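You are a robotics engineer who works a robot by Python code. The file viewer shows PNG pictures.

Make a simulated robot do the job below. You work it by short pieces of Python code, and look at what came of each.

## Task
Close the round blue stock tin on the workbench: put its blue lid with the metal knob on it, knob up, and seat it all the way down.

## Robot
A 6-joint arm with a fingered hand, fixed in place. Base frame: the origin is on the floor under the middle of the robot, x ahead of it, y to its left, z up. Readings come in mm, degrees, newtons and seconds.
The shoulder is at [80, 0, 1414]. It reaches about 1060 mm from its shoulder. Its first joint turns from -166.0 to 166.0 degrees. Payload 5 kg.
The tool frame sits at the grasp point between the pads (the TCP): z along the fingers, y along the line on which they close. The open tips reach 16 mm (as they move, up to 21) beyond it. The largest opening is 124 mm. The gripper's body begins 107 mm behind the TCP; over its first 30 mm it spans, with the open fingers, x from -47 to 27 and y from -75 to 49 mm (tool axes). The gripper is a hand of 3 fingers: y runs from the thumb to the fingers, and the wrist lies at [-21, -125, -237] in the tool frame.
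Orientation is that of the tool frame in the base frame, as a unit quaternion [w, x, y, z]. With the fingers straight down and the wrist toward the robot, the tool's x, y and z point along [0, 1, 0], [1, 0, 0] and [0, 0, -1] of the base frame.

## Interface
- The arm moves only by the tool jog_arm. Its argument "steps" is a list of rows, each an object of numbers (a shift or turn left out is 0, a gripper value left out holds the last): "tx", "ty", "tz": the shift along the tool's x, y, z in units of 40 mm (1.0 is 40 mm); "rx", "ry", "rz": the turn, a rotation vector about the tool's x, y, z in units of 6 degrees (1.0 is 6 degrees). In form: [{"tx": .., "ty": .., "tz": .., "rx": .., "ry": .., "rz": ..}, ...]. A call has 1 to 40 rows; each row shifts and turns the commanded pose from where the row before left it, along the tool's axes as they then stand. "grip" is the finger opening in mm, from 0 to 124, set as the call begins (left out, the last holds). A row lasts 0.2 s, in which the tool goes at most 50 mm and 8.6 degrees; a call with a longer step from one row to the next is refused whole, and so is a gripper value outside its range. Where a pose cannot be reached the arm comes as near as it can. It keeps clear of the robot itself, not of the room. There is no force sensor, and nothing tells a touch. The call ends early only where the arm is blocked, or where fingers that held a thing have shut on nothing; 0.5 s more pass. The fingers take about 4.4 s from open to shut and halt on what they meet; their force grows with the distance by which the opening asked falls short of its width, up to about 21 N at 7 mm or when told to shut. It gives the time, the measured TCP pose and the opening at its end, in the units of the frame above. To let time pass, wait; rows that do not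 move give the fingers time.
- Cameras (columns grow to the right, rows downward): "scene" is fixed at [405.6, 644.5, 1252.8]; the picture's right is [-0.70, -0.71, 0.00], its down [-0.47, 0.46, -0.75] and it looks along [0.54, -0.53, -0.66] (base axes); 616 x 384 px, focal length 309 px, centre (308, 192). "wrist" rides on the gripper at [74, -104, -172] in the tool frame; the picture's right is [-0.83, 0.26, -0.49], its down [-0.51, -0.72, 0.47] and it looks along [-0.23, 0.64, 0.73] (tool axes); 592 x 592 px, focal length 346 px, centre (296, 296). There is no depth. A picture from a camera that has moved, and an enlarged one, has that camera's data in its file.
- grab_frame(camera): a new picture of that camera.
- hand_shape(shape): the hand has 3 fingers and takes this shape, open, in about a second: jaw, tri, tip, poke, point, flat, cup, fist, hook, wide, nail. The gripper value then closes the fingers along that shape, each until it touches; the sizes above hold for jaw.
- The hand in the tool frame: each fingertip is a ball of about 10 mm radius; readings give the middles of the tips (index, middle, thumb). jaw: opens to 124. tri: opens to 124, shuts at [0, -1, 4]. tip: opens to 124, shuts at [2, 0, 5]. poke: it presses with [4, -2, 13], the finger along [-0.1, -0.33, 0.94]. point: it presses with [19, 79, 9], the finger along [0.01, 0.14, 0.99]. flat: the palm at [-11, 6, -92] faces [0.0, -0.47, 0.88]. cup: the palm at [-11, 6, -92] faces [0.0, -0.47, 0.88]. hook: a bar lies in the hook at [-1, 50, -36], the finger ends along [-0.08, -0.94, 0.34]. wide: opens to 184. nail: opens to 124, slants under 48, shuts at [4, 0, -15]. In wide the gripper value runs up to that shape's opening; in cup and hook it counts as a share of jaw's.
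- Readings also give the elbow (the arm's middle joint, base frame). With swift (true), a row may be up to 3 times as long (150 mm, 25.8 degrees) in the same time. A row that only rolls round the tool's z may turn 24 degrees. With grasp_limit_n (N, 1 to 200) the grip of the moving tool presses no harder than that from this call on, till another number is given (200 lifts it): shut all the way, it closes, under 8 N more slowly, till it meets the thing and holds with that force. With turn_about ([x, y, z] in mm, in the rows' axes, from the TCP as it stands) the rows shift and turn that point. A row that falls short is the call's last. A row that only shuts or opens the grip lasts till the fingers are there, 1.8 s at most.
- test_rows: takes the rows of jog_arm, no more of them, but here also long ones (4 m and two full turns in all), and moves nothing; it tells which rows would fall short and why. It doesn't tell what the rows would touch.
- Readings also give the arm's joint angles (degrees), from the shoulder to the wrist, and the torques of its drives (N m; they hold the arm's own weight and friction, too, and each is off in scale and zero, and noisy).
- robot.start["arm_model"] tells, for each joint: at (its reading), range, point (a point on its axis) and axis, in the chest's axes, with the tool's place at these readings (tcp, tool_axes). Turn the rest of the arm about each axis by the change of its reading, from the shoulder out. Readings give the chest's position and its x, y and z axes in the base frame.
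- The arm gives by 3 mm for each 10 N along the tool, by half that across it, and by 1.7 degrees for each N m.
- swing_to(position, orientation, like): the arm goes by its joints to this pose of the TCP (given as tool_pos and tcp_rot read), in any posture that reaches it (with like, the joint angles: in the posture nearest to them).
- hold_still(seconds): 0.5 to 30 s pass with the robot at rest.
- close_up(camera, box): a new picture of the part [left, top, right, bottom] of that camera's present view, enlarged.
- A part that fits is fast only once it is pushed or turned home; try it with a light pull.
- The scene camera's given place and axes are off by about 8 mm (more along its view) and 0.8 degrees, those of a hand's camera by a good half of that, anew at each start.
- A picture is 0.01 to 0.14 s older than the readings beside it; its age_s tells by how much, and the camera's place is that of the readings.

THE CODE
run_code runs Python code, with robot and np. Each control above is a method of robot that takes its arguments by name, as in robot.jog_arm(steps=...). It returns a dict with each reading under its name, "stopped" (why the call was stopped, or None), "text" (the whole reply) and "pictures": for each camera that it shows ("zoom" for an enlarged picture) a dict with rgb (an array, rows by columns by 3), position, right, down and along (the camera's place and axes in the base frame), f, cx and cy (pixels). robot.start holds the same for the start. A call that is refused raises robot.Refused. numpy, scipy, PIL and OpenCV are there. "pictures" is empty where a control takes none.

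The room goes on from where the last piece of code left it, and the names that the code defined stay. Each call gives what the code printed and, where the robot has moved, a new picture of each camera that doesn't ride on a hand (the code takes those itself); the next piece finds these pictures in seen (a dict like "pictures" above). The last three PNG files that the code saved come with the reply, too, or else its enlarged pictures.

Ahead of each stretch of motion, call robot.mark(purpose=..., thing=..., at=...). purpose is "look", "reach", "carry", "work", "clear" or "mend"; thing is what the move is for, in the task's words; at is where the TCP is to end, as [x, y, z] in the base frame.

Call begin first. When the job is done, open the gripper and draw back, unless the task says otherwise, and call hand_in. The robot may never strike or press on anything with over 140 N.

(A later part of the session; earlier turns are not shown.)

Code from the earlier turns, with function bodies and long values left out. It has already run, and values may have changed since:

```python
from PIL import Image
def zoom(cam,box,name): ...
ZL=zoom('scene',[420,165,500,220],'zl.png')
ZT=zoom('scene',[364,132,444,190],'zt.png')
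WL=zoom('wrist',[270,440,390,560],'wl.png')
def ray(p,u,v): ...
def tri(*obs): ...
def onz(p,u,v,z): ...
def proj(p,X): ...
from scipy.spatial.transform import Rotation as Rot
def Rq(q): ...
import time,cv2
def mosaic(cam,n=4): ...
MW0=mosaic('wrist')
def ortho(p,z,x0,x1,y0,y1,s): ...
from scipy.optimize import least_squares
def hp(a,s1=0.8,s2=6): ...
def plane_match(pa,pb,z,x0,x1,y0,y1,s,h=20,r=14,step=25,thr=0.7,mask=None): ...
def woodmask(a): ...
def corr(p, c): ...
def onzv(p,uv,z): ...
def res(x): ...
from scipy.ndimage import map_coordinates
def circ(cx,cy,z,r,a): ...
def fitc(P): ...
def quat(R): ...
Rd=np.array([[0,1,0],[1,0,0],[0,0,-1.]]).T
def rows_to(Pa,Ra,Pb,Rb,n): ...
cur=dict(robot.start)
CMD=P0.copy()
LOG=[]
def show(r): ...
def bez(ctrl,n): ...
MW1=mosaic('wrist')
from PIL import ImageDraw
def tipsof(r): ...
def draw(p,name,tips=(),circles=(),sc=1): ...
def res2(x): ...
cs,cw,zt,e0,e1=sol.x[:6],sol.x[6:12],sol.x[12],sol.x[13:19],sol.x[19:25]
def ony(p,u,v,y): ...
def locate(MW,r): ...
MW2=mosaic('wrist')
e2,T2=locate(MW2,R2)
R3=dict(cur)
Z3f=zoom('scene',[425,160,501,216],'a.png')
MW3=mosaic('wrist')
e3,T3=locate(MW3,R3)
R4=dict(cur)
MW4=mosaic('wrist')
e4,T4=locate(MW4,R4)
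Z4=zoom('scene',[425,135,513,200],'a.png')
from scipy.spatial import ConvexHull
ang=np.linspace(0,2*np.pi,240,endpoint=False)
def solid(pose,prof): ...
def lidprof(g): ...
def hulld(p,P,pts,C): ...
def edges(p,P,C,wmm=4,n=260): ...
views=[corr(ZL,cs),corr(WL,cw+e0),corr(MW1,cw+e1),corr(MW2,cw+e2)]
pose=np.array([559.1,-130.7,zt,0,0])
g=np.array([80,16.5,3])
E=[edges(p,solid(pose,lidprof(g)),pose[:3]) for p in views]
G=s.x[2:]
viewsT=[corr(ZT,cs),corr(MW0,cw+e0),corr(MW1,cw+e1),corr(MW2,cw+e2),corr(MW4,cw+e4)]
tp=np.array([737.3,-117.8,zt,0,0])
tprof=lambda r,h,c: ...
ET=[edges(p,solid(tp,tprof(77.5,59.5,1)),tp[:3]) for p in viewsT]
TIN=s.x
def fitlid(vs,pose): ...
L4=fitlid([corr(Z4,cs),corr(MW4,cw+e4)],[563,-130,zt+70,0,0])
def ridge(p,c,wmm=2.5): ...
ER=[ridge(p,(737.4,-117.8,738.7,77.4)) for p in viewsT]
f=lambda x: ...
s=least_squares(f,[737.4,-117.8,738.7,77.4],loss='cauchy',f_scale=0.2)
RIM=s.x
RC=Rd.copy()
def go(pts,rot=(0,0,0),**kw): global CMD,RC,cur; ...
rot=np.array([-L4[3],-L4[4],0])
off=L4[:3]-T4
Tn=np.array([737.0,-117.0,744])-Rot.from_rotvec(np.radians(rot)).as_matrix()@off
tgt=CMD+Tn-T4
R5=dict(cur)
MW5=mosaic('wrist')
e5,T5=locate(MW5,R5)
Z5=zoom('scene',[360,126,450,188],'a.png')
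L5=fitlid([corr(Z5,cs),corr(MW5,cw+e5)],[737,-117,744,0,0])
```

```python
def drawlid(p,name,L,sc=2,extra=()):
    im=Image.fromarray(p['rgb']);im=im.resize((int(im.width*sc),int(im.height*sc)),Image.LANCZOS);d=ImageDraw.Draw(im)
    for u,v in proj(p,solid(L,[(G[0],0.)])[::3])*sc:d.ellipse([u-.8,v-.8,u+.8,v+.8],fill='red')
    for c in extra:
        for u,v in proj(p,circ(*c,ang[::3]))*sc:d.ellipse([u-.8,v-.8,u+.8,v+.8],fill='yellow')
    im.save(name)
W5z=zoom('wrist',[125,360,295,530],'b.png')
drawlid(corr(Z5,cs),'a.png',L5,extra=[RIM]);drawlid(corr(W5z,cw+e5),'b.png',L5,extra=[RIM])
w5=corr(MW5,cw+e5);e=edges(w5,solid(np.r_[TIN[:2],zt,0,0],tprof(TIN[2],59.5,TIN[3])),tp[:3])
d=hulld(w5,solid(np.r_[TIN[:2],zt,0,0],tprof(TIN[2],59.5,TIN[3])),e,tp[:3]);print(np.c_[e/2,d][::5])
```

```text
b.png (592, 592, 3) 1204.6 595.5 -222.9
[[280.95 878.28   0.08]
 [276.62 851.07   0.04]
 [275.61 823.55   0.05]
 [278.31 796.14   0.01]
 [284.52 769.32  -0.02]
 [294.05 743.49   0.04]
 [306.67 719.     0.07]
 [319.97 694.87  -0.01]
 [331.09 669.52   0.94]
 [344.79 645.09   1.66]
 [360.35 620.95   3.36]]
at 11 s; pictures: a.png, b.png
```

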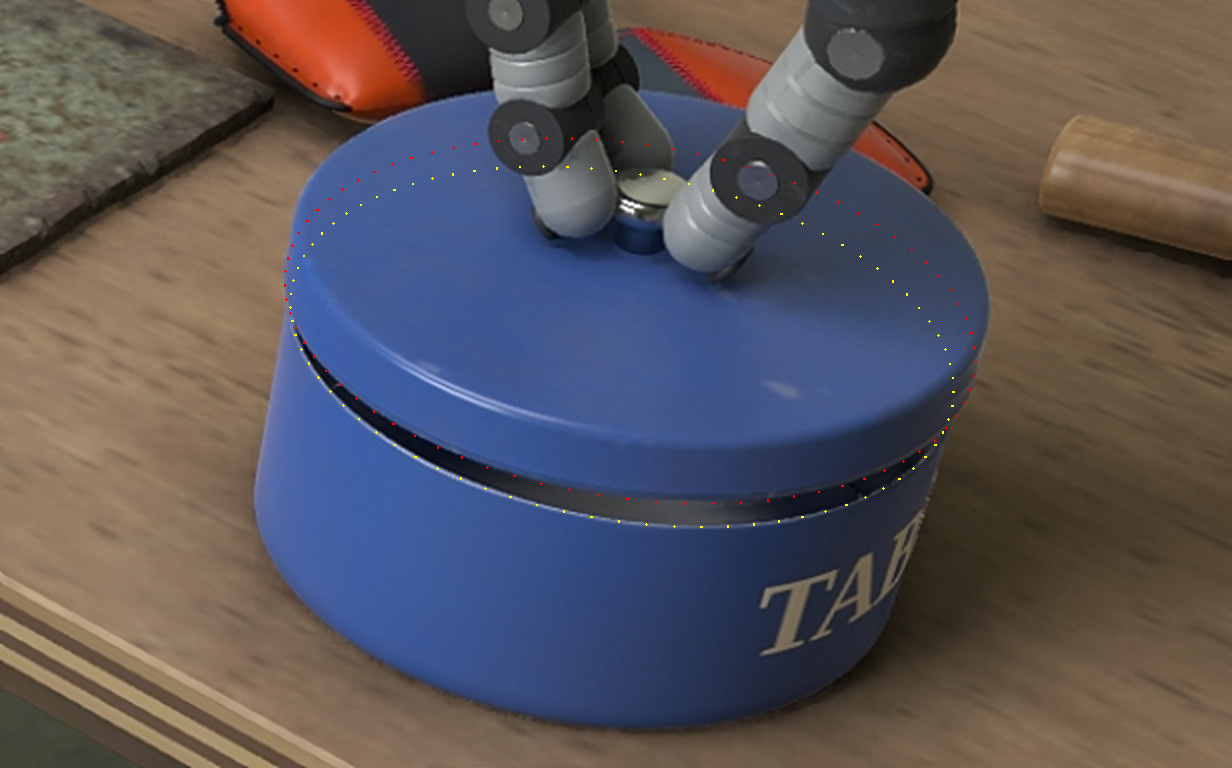

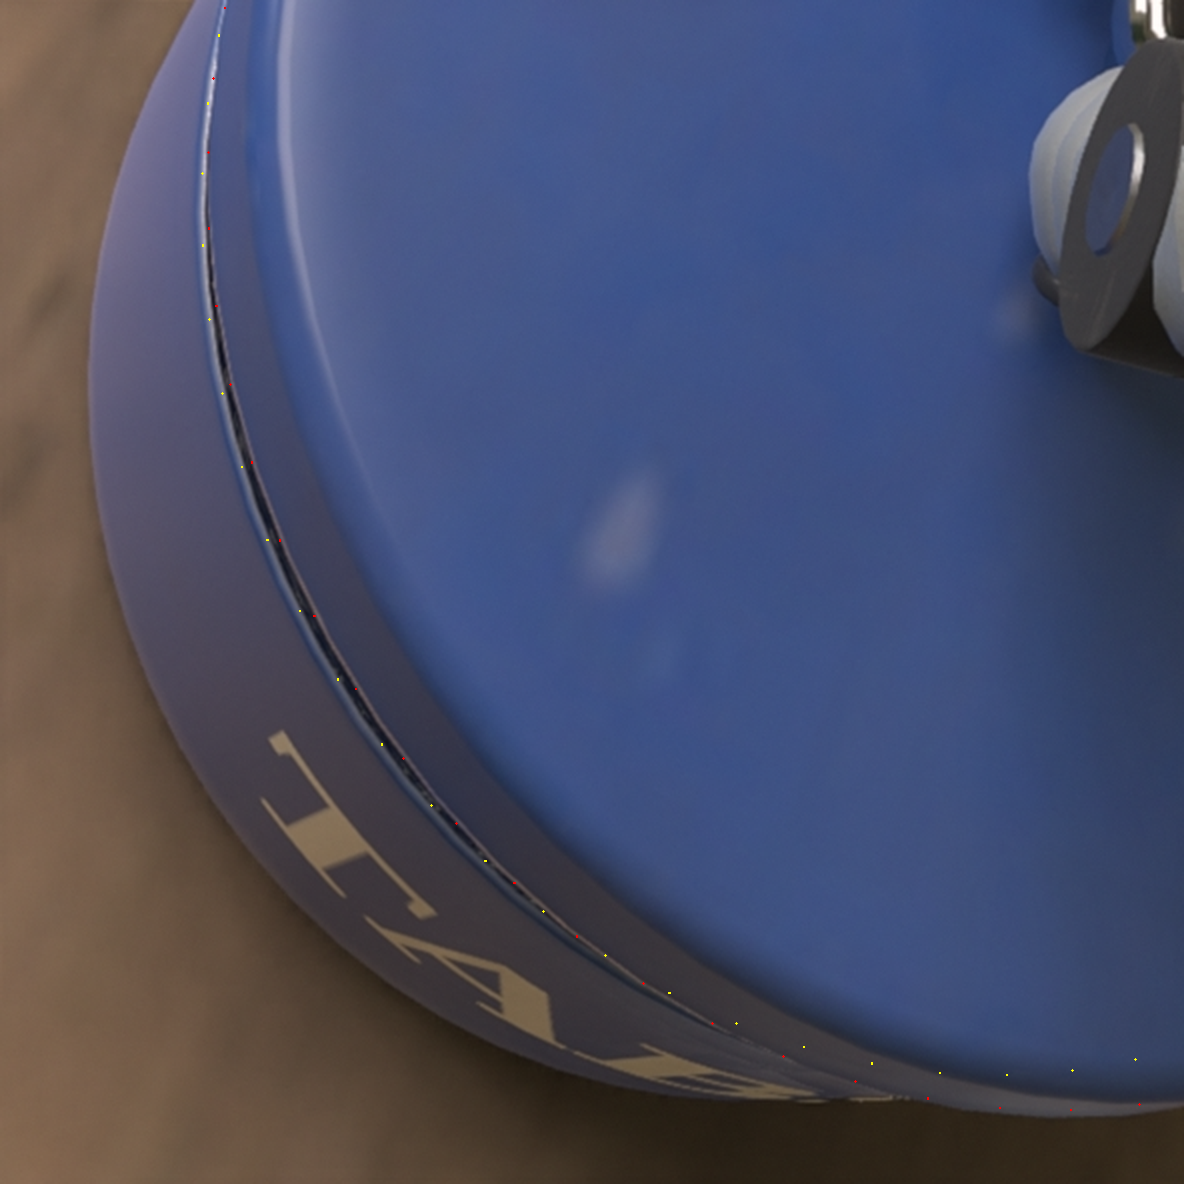

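```python
z5=corr(Z5,cs);D=z5['rgb'][...,2].astype(float)-z5['rgb'][...,0]
low=[]
for u,v in proj(z5,solid(L5,[(G[0],0.)])[5:115]):
    if not 160<u<370:continue
    t=np.arange(-7,4,.1);p=np.mean([map_coordinates(D,[v+t-.5,np.full_like(t,u-.5+k)],order=1) for k in(-.5,0,.5)],0)
    m=(p[:20].mean()+p.min())/2;low.append((u,v+t[np.nonzero(p<m)[0][0]]))
low=np.array(low)
vs=[z5,w5];E=[edges(p,solid(L5,lidprof(G)),L5[:3],wmm=3) for p in vs];E[0]=np.vstack([E[0],low])
f=lambda x:np.concatenate([hulld(p,solid(x,lidprof(G)),e,L5[:3]) for p,e in zip(vs,E)])
s=least_squares(f,L5,loss='soft_l1',f_scale=0.2);s=least_squares(f,s.x,loss='cauchy',f_scale=0.2);print(s.x,np.median(abs(s.fun)),hulld(z5,solid(s.x,lidprof(G)),low,L5[:3])[::6]);L5b=s.x
```

```text
[ 737.75 -118.78  745.58   -0.01    1.39] 0.0752932139291965 [-5.04  0.04 -0.01 -0.16  0.1   0.05 -0.06 -0.04 -0.29]
at 11 s; pictures: none, as the robot has not moved
```

```python
rot=np.array([-L5b[3],-L5b[4],0]);off=L5b[:3]-T5
Tn=np.array([737.0,-117.0,741])-Rot.from_rotvec(np.radians(rot)).as_matrix()@off
tgt=CMD+Tn-T5;print(Tn)
robot.mark(purpose='carry',thing='blue lid with the metal knob',at=[float(v) for v in Tn.round(1)])
go(bez([CMD,tgt],3),rot=rot)
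R6=dict(cur)
MW6=mosaic('wrist');e6,T6=locate(MW6,R6)
Z6=zoom('scene',[360,126,450,188],'a.png');W6z=zoom('wrist',[125,360,295,530],'b.png')
L6=fitlid([corr(Z6,cs),corr(MW6,cw+e6)],[737,-117,741,0,0])
drawlid(corr(Z6,cs),'a.png',L6,extra=[RIM]);drawlid(corr(W6z,cw+e6),'b.png',L6,extra=[RIM])
```

```text
[ 733.76 -112.95  775.65]
cmd [ 733.97 -111.51  774.73]
{'t': 11.8, 'stopped': None, 'tool_pos': [733.4, -111.4, 775.1], 'tcp_rot': [0.007, 0.707, 0.707, 0.018], 'gripper_width': 11.4, 'fingertips': [[9.0, 16.3, 5.2], [-14.7, 15.5, 5.6], [0.5, -15.2, 3.1]], 'joint angles': [14.6, 18.3, 0.0, 74.1, 12.0, -55.0, -18.0], 'joint torques': [0.72, 23.89, -0.52, 14.26, 0.35, 1.66, 0.19]}
n 67 87 e [ 2.09  0.46  1.35 -0.25 -0.12 -0.04] res 0.17914758939656394 tcp [ 733.63 -113.75  774.4 ] rot [ 0.89 -1.75 -0.04]
a.png (384, 616, 3) 1911.7 -292.8 408.8
b.png (592, 592, 3) 1204.6 595.5 -222.9
lid [ 736.18 -116.47  740.19   -0.19   -0.46] [87, 119] 0.08664416274382819 sd [0.04 0.04 0.06 0.1  0.09]
at 12 s; pictures: scene, a.png, b.png
```

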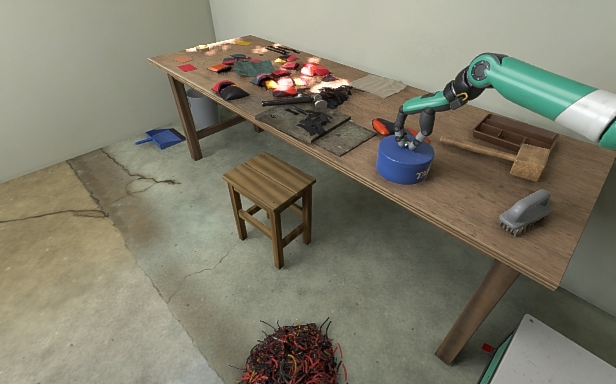

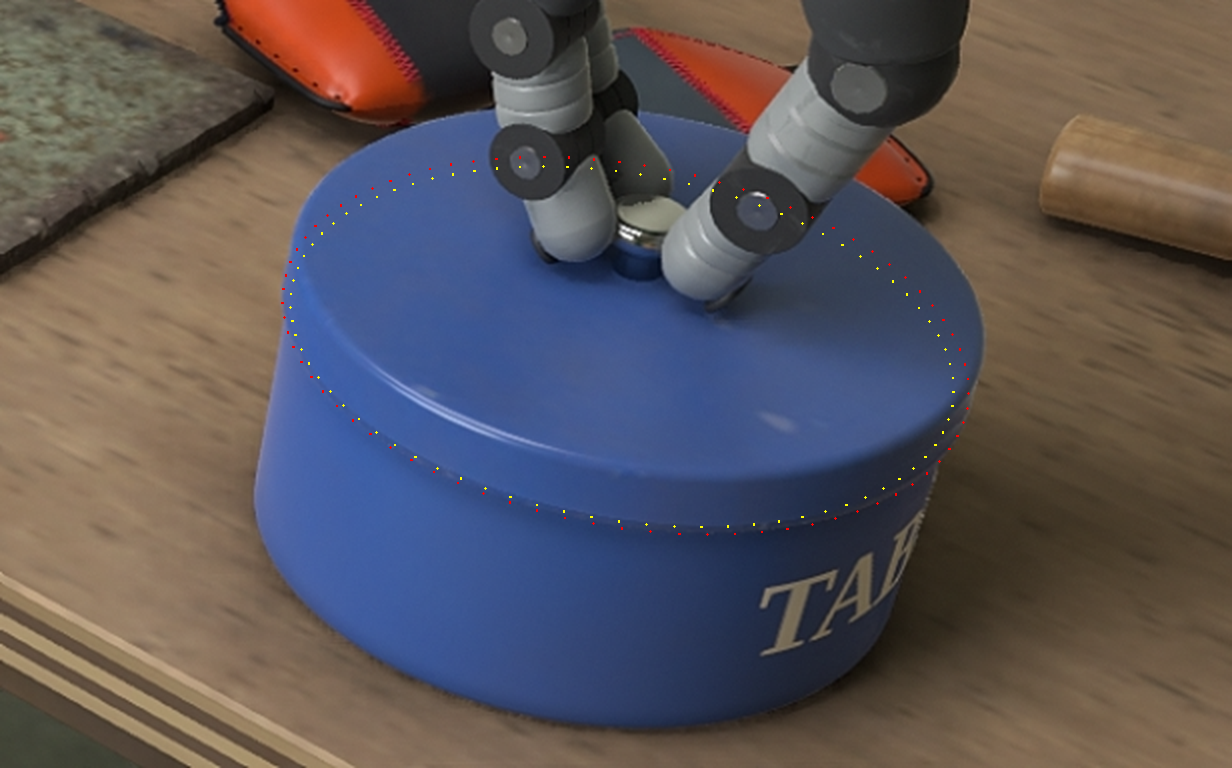

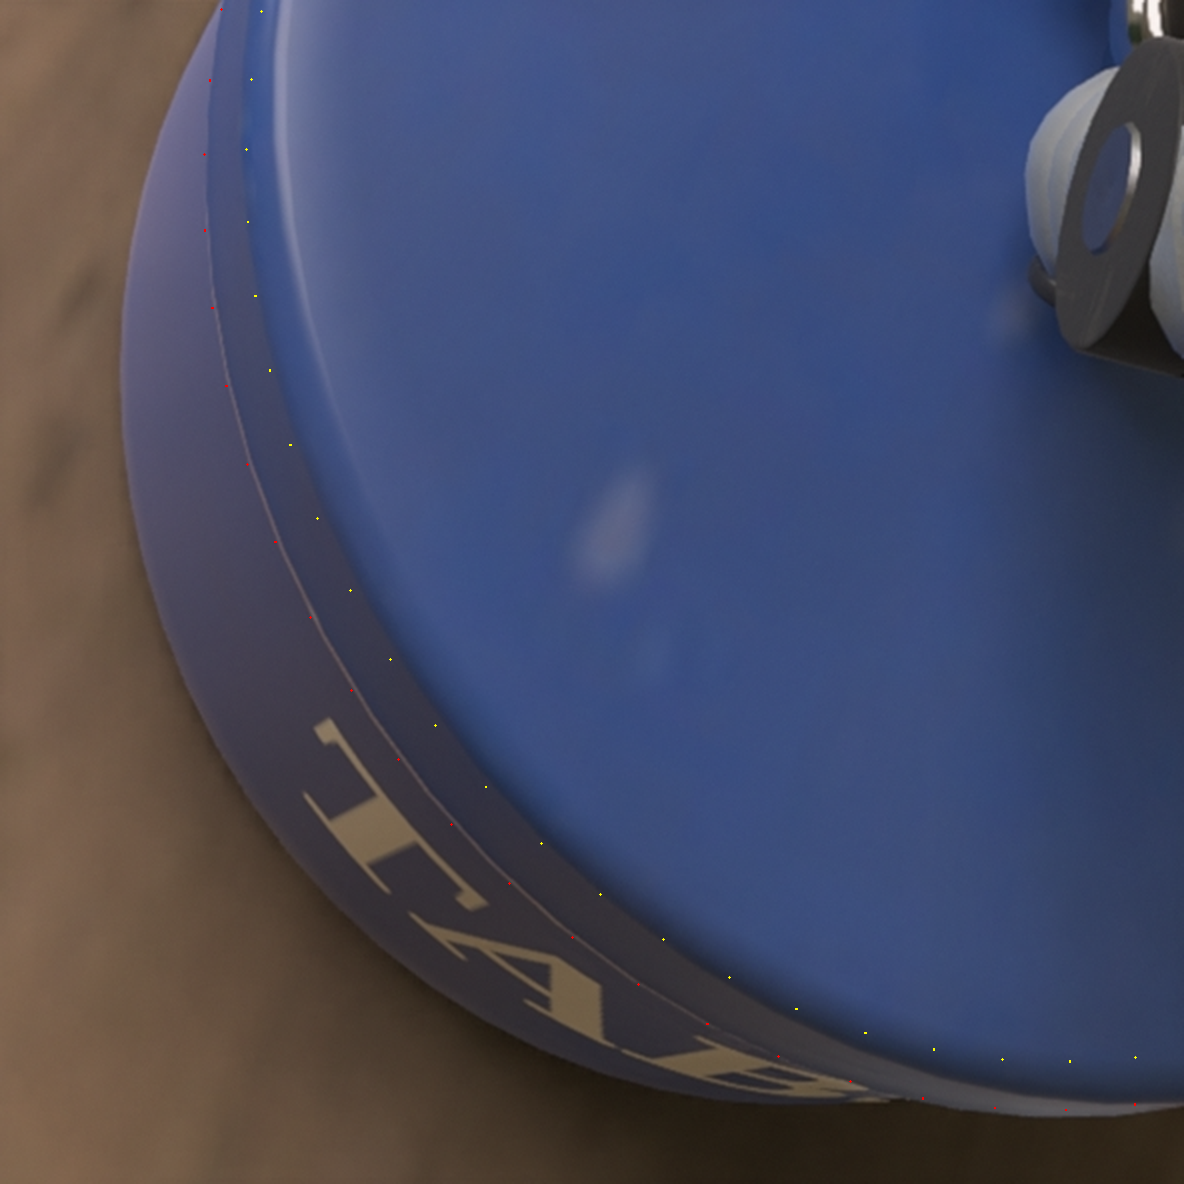

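```python
robot.mark(purpose='carry',thing='blue lid with the metal knob',at=[734.2,-113,765])
c=CMD+[0.7,-0.4,0]
go([c+[0,0,-.7],c+[0,0,-2.5],c+[0,0,-5],c+[0,0,-8],c+[0,0,-10]])
def look(zg):
    global MWn,en,Tn_,Zn,Wn,Ln
    MWn=mosaic('wrist');en,Tn_=locate(MWn,cur)
    Zn=zoom('scene',[360,126,450,188],'a.png');Wn=zoom('wrist',[125,360,295,530],'b.png')
    Ln=fitlid([corr(Zn,cs),corr(MWn,cw+en)],[737,-117,zg,0,0])
    ex=[(TIN[0],TIN[1],zt+2,77.3)]
    drawlid(corr(Zn,cs),'a.png',Ln,extra=ex);drawlid(corr(Wn,cw+en),'b.png',Ln,extra=ex)
look(cur['tool_pos'][2]-34.5)
```

```text
cmd [ 734.67 -111.91  764.73]
{'t': 13.1, 'stopped': None, 'tool_pos': [734.1, -112.7, 765.4], 'tcp_rot': [0.007, 0.707, 0.707, 0.018], 'gripper_width': 11.4, 'fingertips': [[9.0, 16.3, 5.2], [-14.7, 15.5, 5.6], [0.5, -15.2, 3.1]], 'joint angles': [14.7, 18.6, 0.0, 72.2, 12.3, -53.4, -18.5], 'joint torques': [0.08, 24.08, -0.57, 14.43, 0.5, 1.84, 0.2]}
n 67 105 e [ 0.2   0.84 -0.88  0.11 -0.1   0.01] res 0.18555666947605687 tcp [ 733.23 -112.58  765.67] rot [ 1.   -2.07  0.1 ]
a.png (384, 616, 3) 1911.7 -292.8 408.8
b.png (592, 592, 3) 1204.6 595.5 -222.9
lid [ 736.78 -116.68  730.59   -0.07   -0.69] [85, 121] 0.06866558563095604 sd [0.04 0.04 0.06 0.1  0.08]
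at 13 s; pictures: scene, a.png, b.png
```

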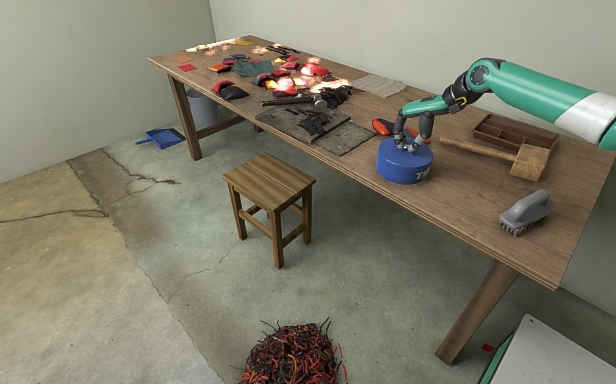

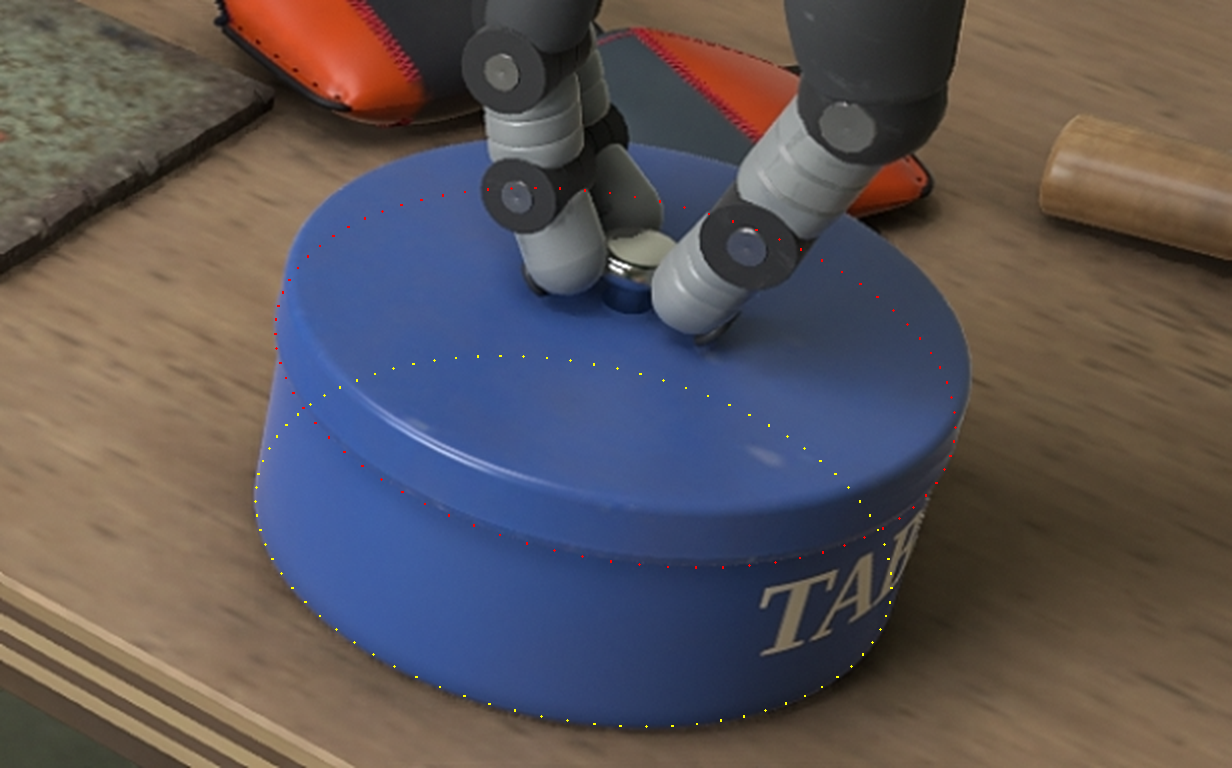

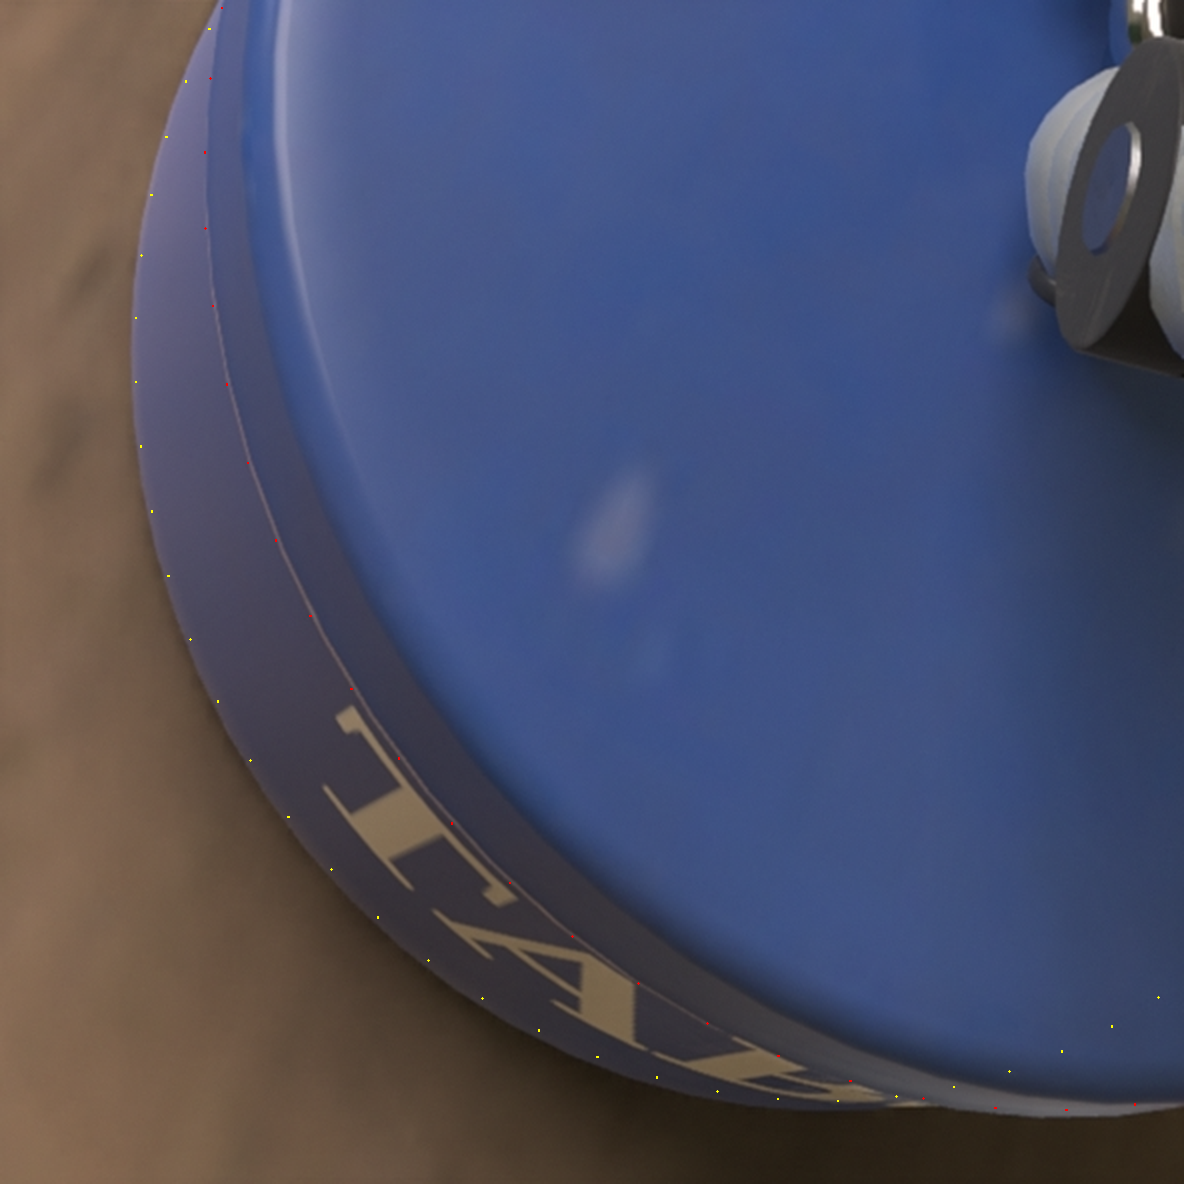

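```python
robot.mark(purpose='work',thing='blue lid: seat it all the way down on the tin',at=[734.2,-112.6,758])
c=CMD.copy()
go([c+[0,0,-d] for d in (2,4.5,7,9.5,12,14,15)],rot=(0,0.5,0))
look(725)
```

```text
cmd [ 734.67 -111.91  749.73]
{'t': 14.9, 'stopped': None, 'tool_pos': [736.9, -112.5, 760.4], 'tcp_rot': [0.008, 0.707, 0.707, 0.014], 'gripper_width': 11.7, 'fingertips': [[8.6, 14.8, 4.7], [-16.1, 14.9, 4.0], [0.5, -15.2, 3.1]], 'joint angles': [14.5, 19.1, 0.0, 70.7, 11.9, -52.6, -18.4], 'joint torques': [0.37, 15.84, -0.56, 5.11, -0.31, 0.85, -0.15]}
n 68 98 e [ 0.3   1.34  0.09  0.04 -0.03  0.01] res 0.15074278398816432 tcp [ 736.18 -113.29  759.81] rot [ 0.52 -1.8   0.03]
a.png (384, 616, 3) 1911.7 -292.8 408.8
b.png (592, 592, 3) 1204.6 595.5 -222.9
lid [ 737.27 -117.06  724.99   -0.56   -0.63] [96, 121] 0.06249625675517086 sd [0.05 0.05 0.06 0.09 0.07]
at 15 s; pictures: scene, a.png, b.png
```

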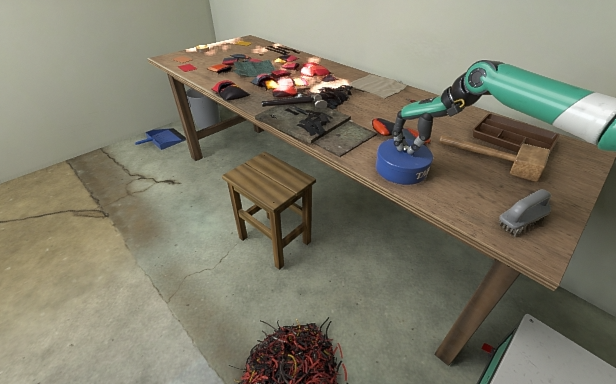

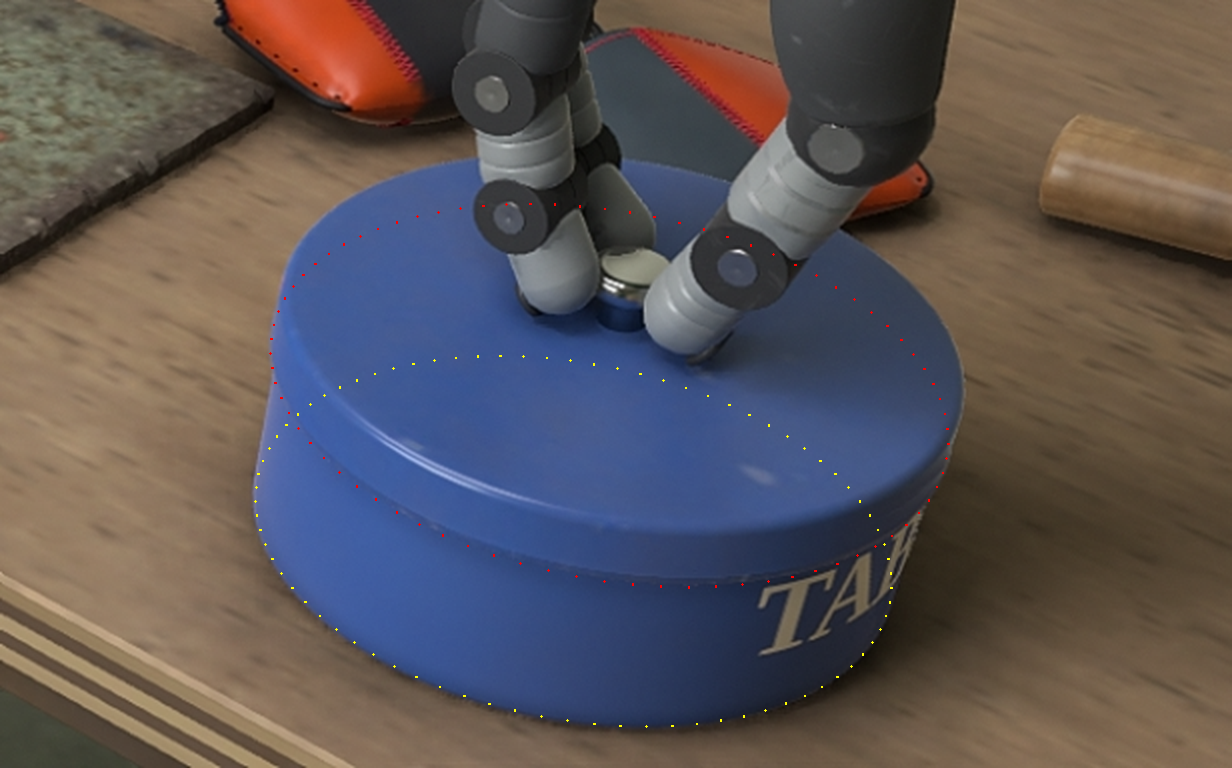

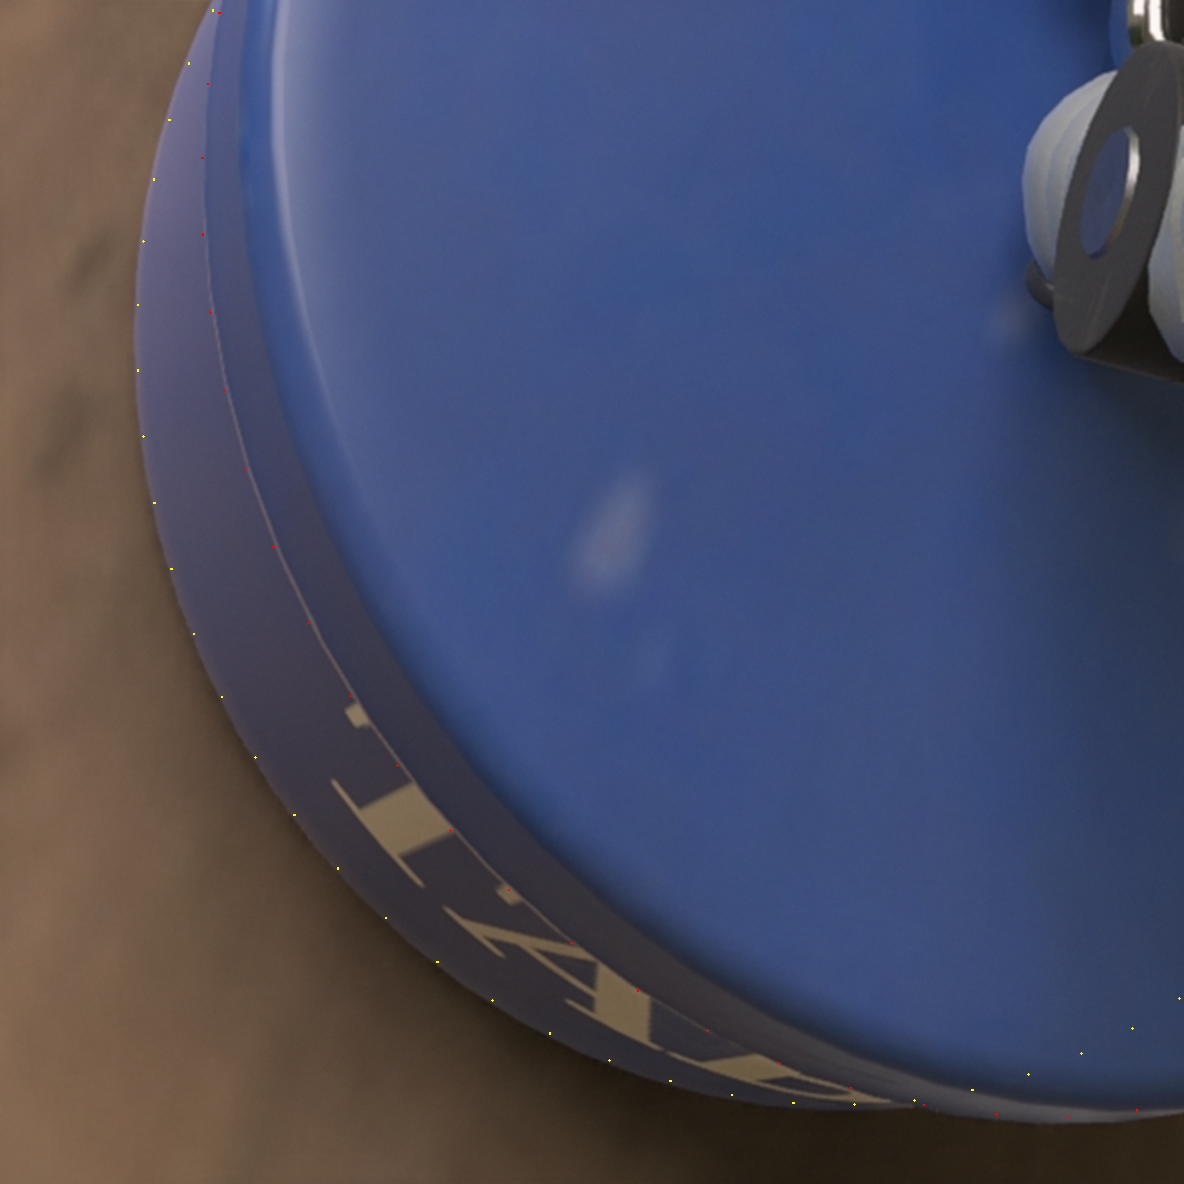

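```python
Z8,W8,L8=Zn,Wn,Ln
robot.mark(purpose='work',thing='blue lid: seat it all the way down on the tin',at=[735.5,-112.6,758])
c=CMD.copy()
go([c+[-1.5*d/9,0,-d] for d in (2.5,5,7.5,9)])
look(725)
def shift(a,b,box):
    x0,y0,x1,y1=box;A=cv2.GaussianBlur(a['rgb'].astype(np.float32),(0,0),1);B=cv2.GaussianBlur(b['rgb'].astype(np.float32),(0,0),1);r=22
    c=cv2.matchTemplate(B[y0-r:y1+r,x0-r:x1+r],A[y0:y1,x0:x1],cv2.TM_CCOEFF_NORMED);k,l=np.unravel_index(c.argmax(),c.shape)
    dk=0.5*(c[k-1,l]-c[k+1,l])/(c[k-1,l]-2*c[k,l]+c[k+1,l]);dl=0.5*(c[k,l-1]-c[k,l+1])/(c[k,l-1]-2*c[k,l]+c[k,l+1]);return np.array([l+dl-r,k+dk-r,c[k,l]])
boxes=dict(spot=(362,226,398,248),left=(135,80,215,150),right=(425,115,490,200),letter=(376,305,412,332))
for k_,b in boxes.items():print(k_,shift(Z8,Zn,b))
```

```text
cmd [ 733.17 -111.91  740.73]
{'t': 15.9, 'stopped': None, 'tool_pos': [737.1, -112.4, 760.1], 'tcp_rot': [0.007, 0.708, 0.707, 0.015], 'gripper_width': 12.9, 'fingertips': [[8.9, 14.6, 4.2], [-16.1, 14.9, 4.0], [0.5, -15.2, 3.1]], 'joint angles': [14.6, 19.3, 0.0, 70.3, 12.1, -52.6, -18.4], 'joint torques': [0.27, 7.12, -0.59, -3.48, -0.85, -0.02, -0.41]}
n 68 88 e [ 0.78  1.7   0.27 -0.06  0.09 -0.05] res 0.16959940888261826 tcp [ 736.16 -114.36  759.53] rot [ 0.54 -1.76 -0.12]
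a.png (384, 616, 3) 1911.7 -292.8 408.8
b.png (592, 592, 3) 1204.6 595.5 -222.9
lid [ 737.36 -117.1   724.96   -0.57   -0.67] [96, 120] 0.07607857892525198 sd [0.05 0.05 0.06 0.09 0.07]
spot [-0.19  0.05  1.  ]
left [-0.22 -0.15  1.  ]
right [-0.18  0.11  1.  ]
letter [-0.23 -0.17  1.  ]
at 16 s; pictures: scene, a.png, b.png
```

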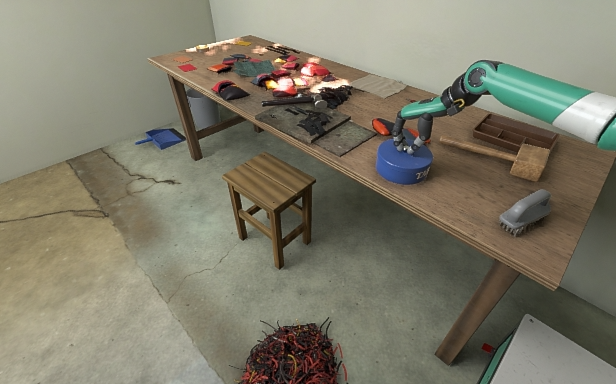

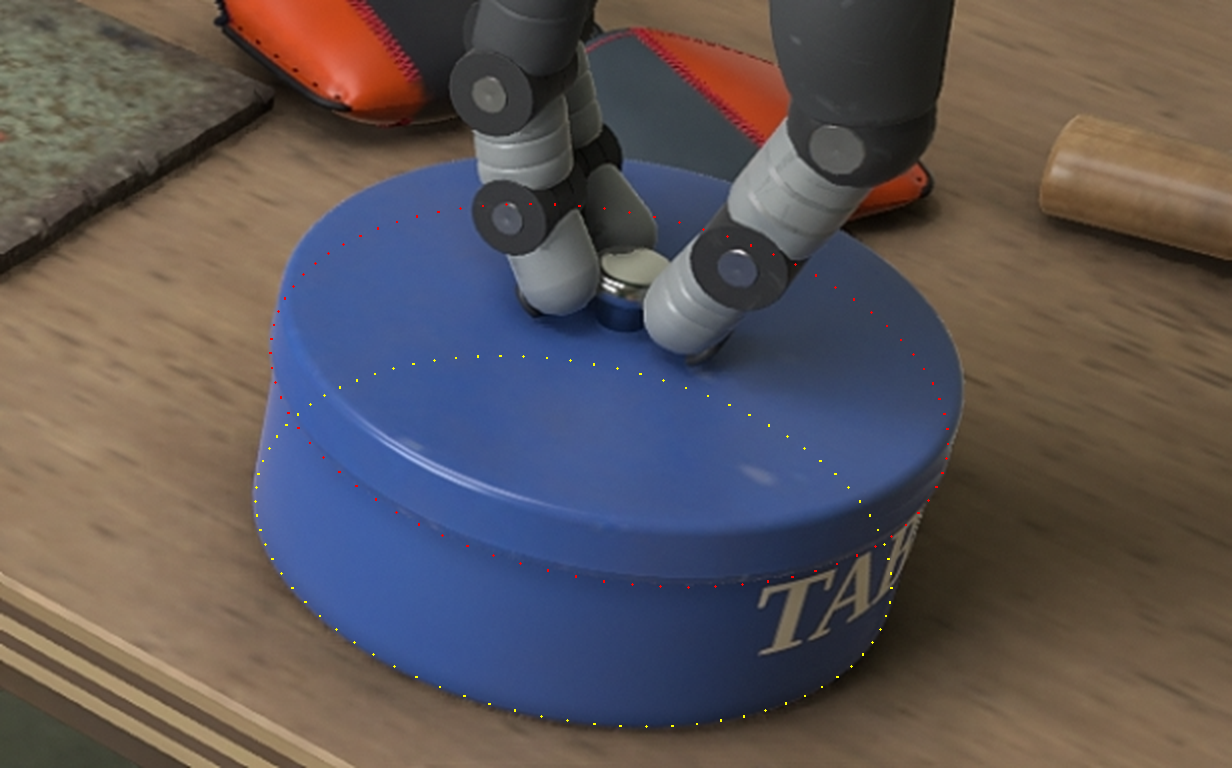

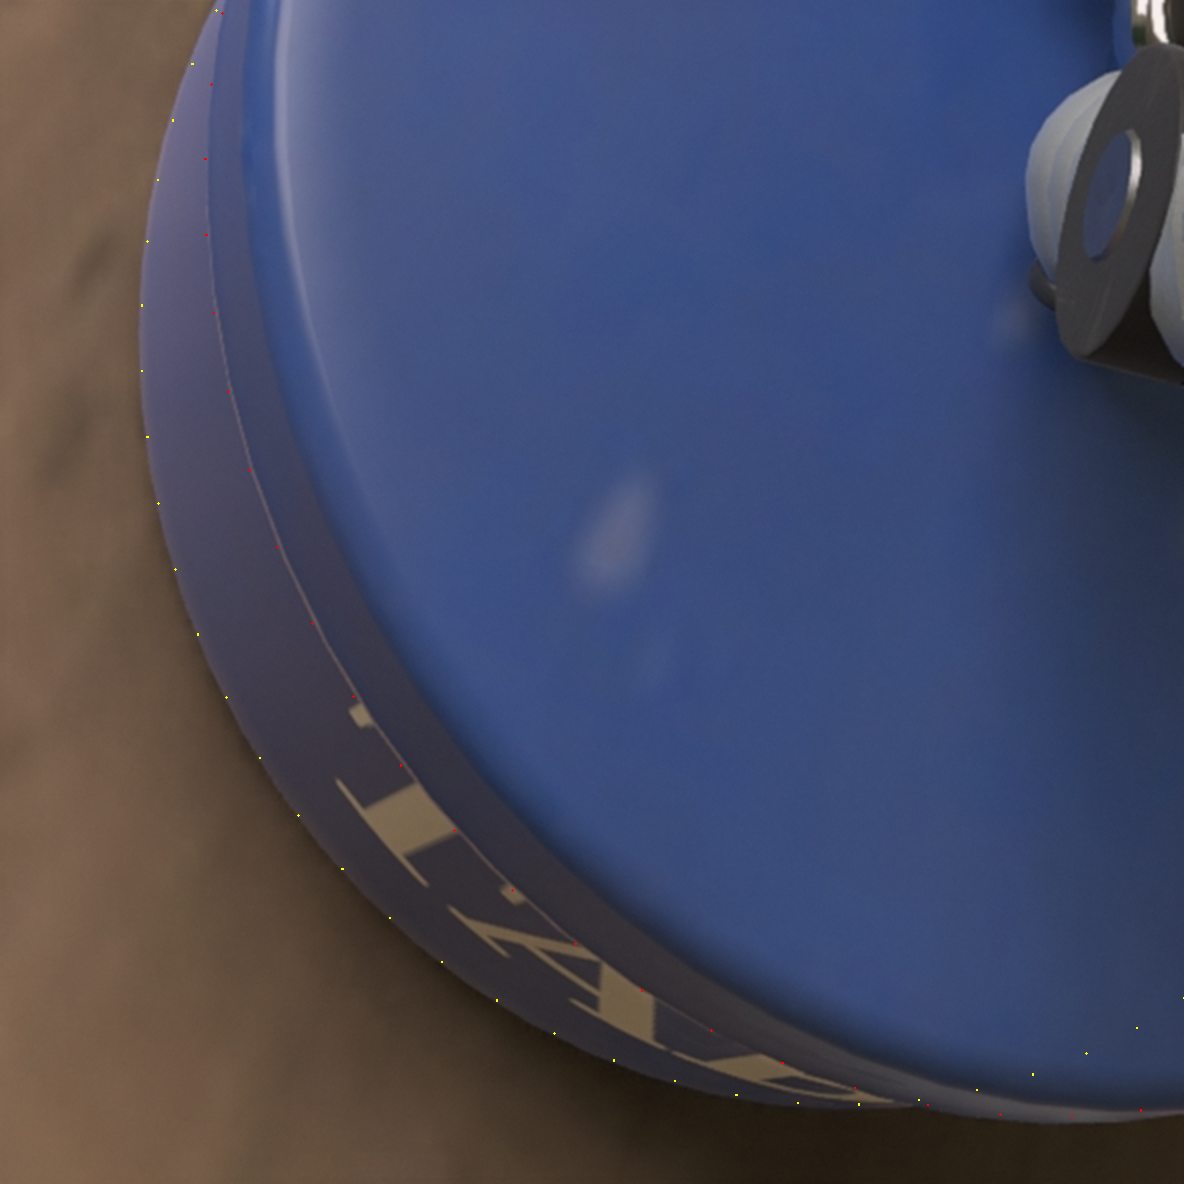

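```python
Z9,W9,L9=Zn,Wn,Ln
robot.mark(purpose='work',thing='blue lid: light pull to check the fit',at=[734.5,-112.6,763.5])
go(bez([CMD,[734.9,-112,762.7]],6))
look(728)
for k_,b in boxes.items():print(k_,shift(Z9,Zn,b))
```

```text
cmd [ 734.9 -112.   762.7]
{'t': 17.4, 'stopped': None, 'tool_pos': [735.3, -111.1, 763.2], 'tcp_rot': [0.007, 0.707, 0.707, 0.015], 'gripper_width': 12.6, 'fingertips': [[8.9, 14.6, 4.2], [-16.1, 14.9, 4.0], [0.5, -15.2, 3.1]], 'joint angles': [14.6, 18.9, 0.0, 71.5, 11.9, -53.2, -18.3], 'joint torques': [-0.3, 24.22, -0.65, 15.39, 0.37, 2.09, 0.29]}
n 66 89 e [-0.41  1.96  1.34  0.03  0.07  0.09] res 0.1528031415505211 tcp [ 734.83 -112.16  761.2 ] rot [ 0.66 -1.86 -0.09]
a.png (384, 616, 3) 1911.7 -292.8 408.8
b.png (592, 592, 3) 1204.6 595.5 -222.9
lid [ 736.83 -117.19  726.58   -0.19   -0.2 ] [91, 119] 0.07340667872328555 sd [0.05 0.05 0.06 0.09 0.07]
spot [ 1.56 -4.01  0.99]
left [ 0.57 -1.25  1.  ]
right [ 2.88 -0.74  0.99]
letter [1.48 1.24 0.99]
at 17 s; pictures: scene, a.png, b.png
```

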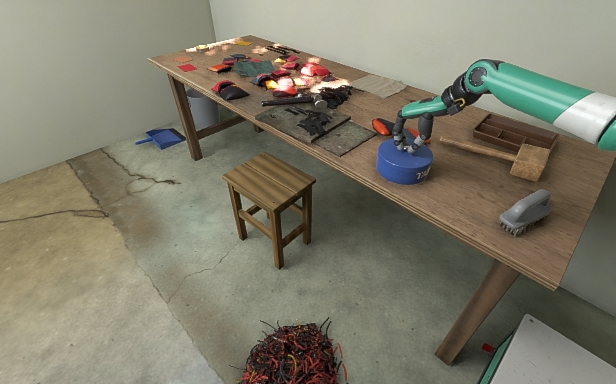

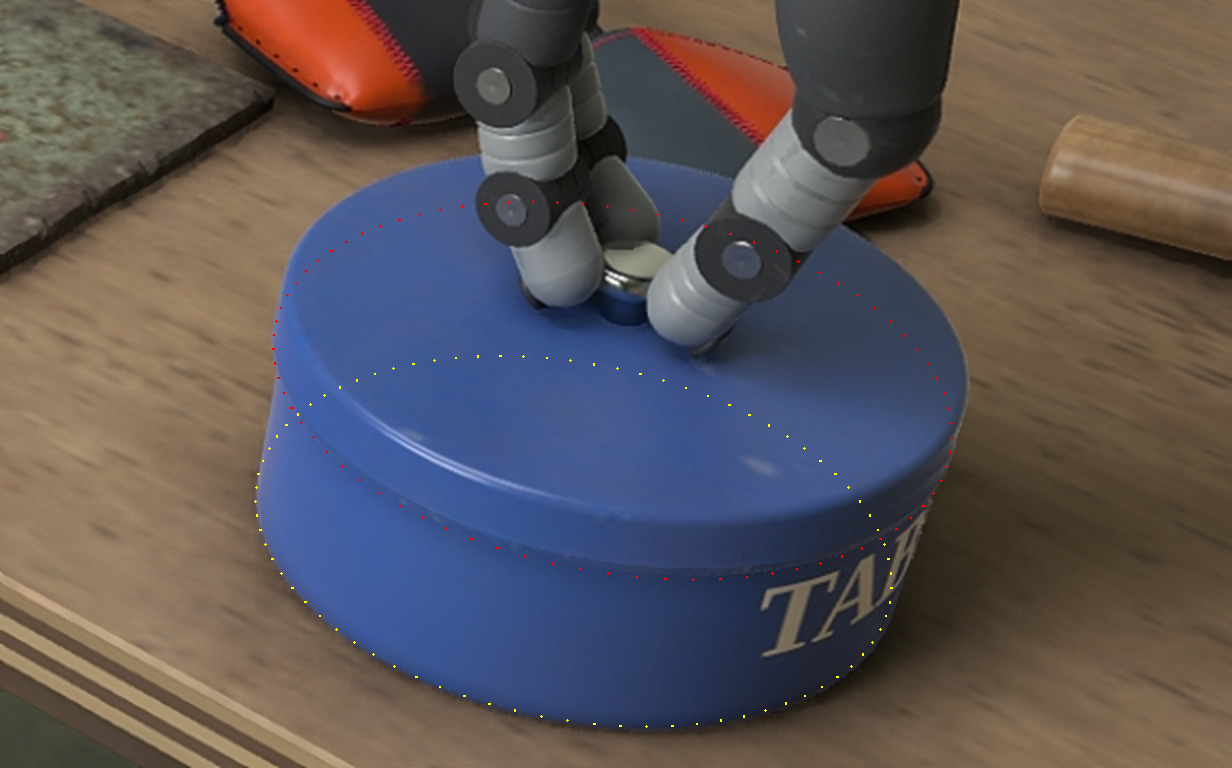

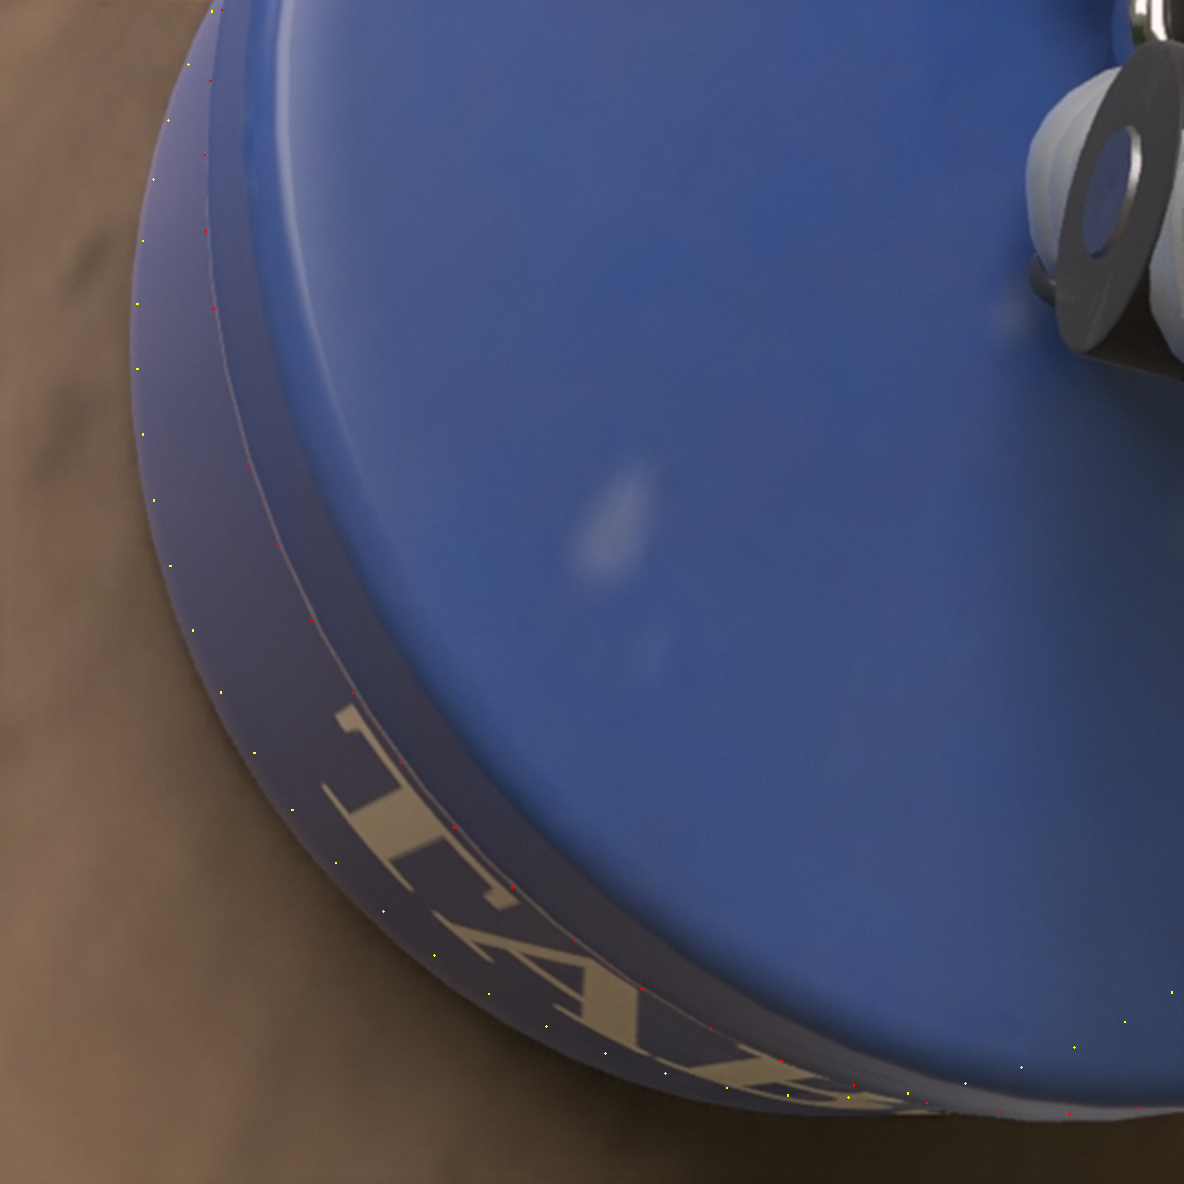

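```python
Z10,W10,L10=Zn,Wn,Ln
TP=solid(np.r_[TIN[:2],zt,0,0],tprof(TIN[2],59.5,TIN[3]))
for nm,Z in (('hover',Z5),('press25',Z8),('press50',Z9),('pull',Z10)):
    p=corr(Z,cs);D=cv2.GaussianBlur(p['rgb'][...,2].astype(np.float32)-p['rgb'][...,0],(0,0),.7);out=[]
    h=ConvexHull(proj(p,TP))
    for q in [(133,215),(128,240),(132,275),(160,310),(210,340),(270,359),(330,363),(385,354),(425,332),(447,305)]:
        q=np.array(q,float);eq=h.equations[(h.equations[:,:2]@q+h.equations[:,2]).argmax()];n=eq[:2];q=q-n*(n@q+eq[2]);t=np.arange(-5,5,.1)
        v=np.mean([map_coordinates(D,(q+k*np.array([-n[1],n[0]])+np.outer(t,n)-.5).T[::-1],order=1) for k in range(-6,7)],0)
        m=(v[:10].mean()+v[-10:].mean())/2;out.append(t[np.nonzero(v>m)[0][-1]]*0.5)
    print(nm,np.array(out),'letter',shift(Z5,Z,boxes['letter']))
A=zoom('scene',[372,140,402,176],'a.png');B=zoom('scene',[405,150,441,186],'b.png')
Image.fromarray(np.vstack([np.hstack([Z9['rgb'],Z10['rgb']]),np.hstack([np.clip(128+3*(Z10['rgb'].astype(int)-Z9['rgb']),0,255),np.clip(128+3*(Z10['rgb'].astype(int)-Z5['rgb']),0,255)]).astype(np.uint8)])).save('c.png')
```

```text
hover [-0.1  -0.15 -0.   -0.2  -0.2  -0.15 -0.15 -0.1   0.3   0.3 ] letter [-0. -0.  1.]
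press25 [ 0.2   0.15  0.25 -0.05 -0.15 -0.2  -0.25 -0.3   0.1  -0.2 ] letter [-0.84  0.01  1.  ]
press50 [ 0.3   0.2   0.3  -0.   -0.15 -0.2  -0.25 -0.35  0.05 -0.25] letter [-1.06 -0.17  1.  ]
pull [-0.65 -0.7  -0.4  -0.4  -0.25 -0.1   0.05  0.3   0.85  1.1 ] letter [0.42 1.07 0.99]
a.png (384, 616, 3) 3292.3 -534.7 554.7
b.png (384, 616, 3) 3292.3 -918.7 448.0
at 17 s; pictures: a.png, b.png, c.png
```

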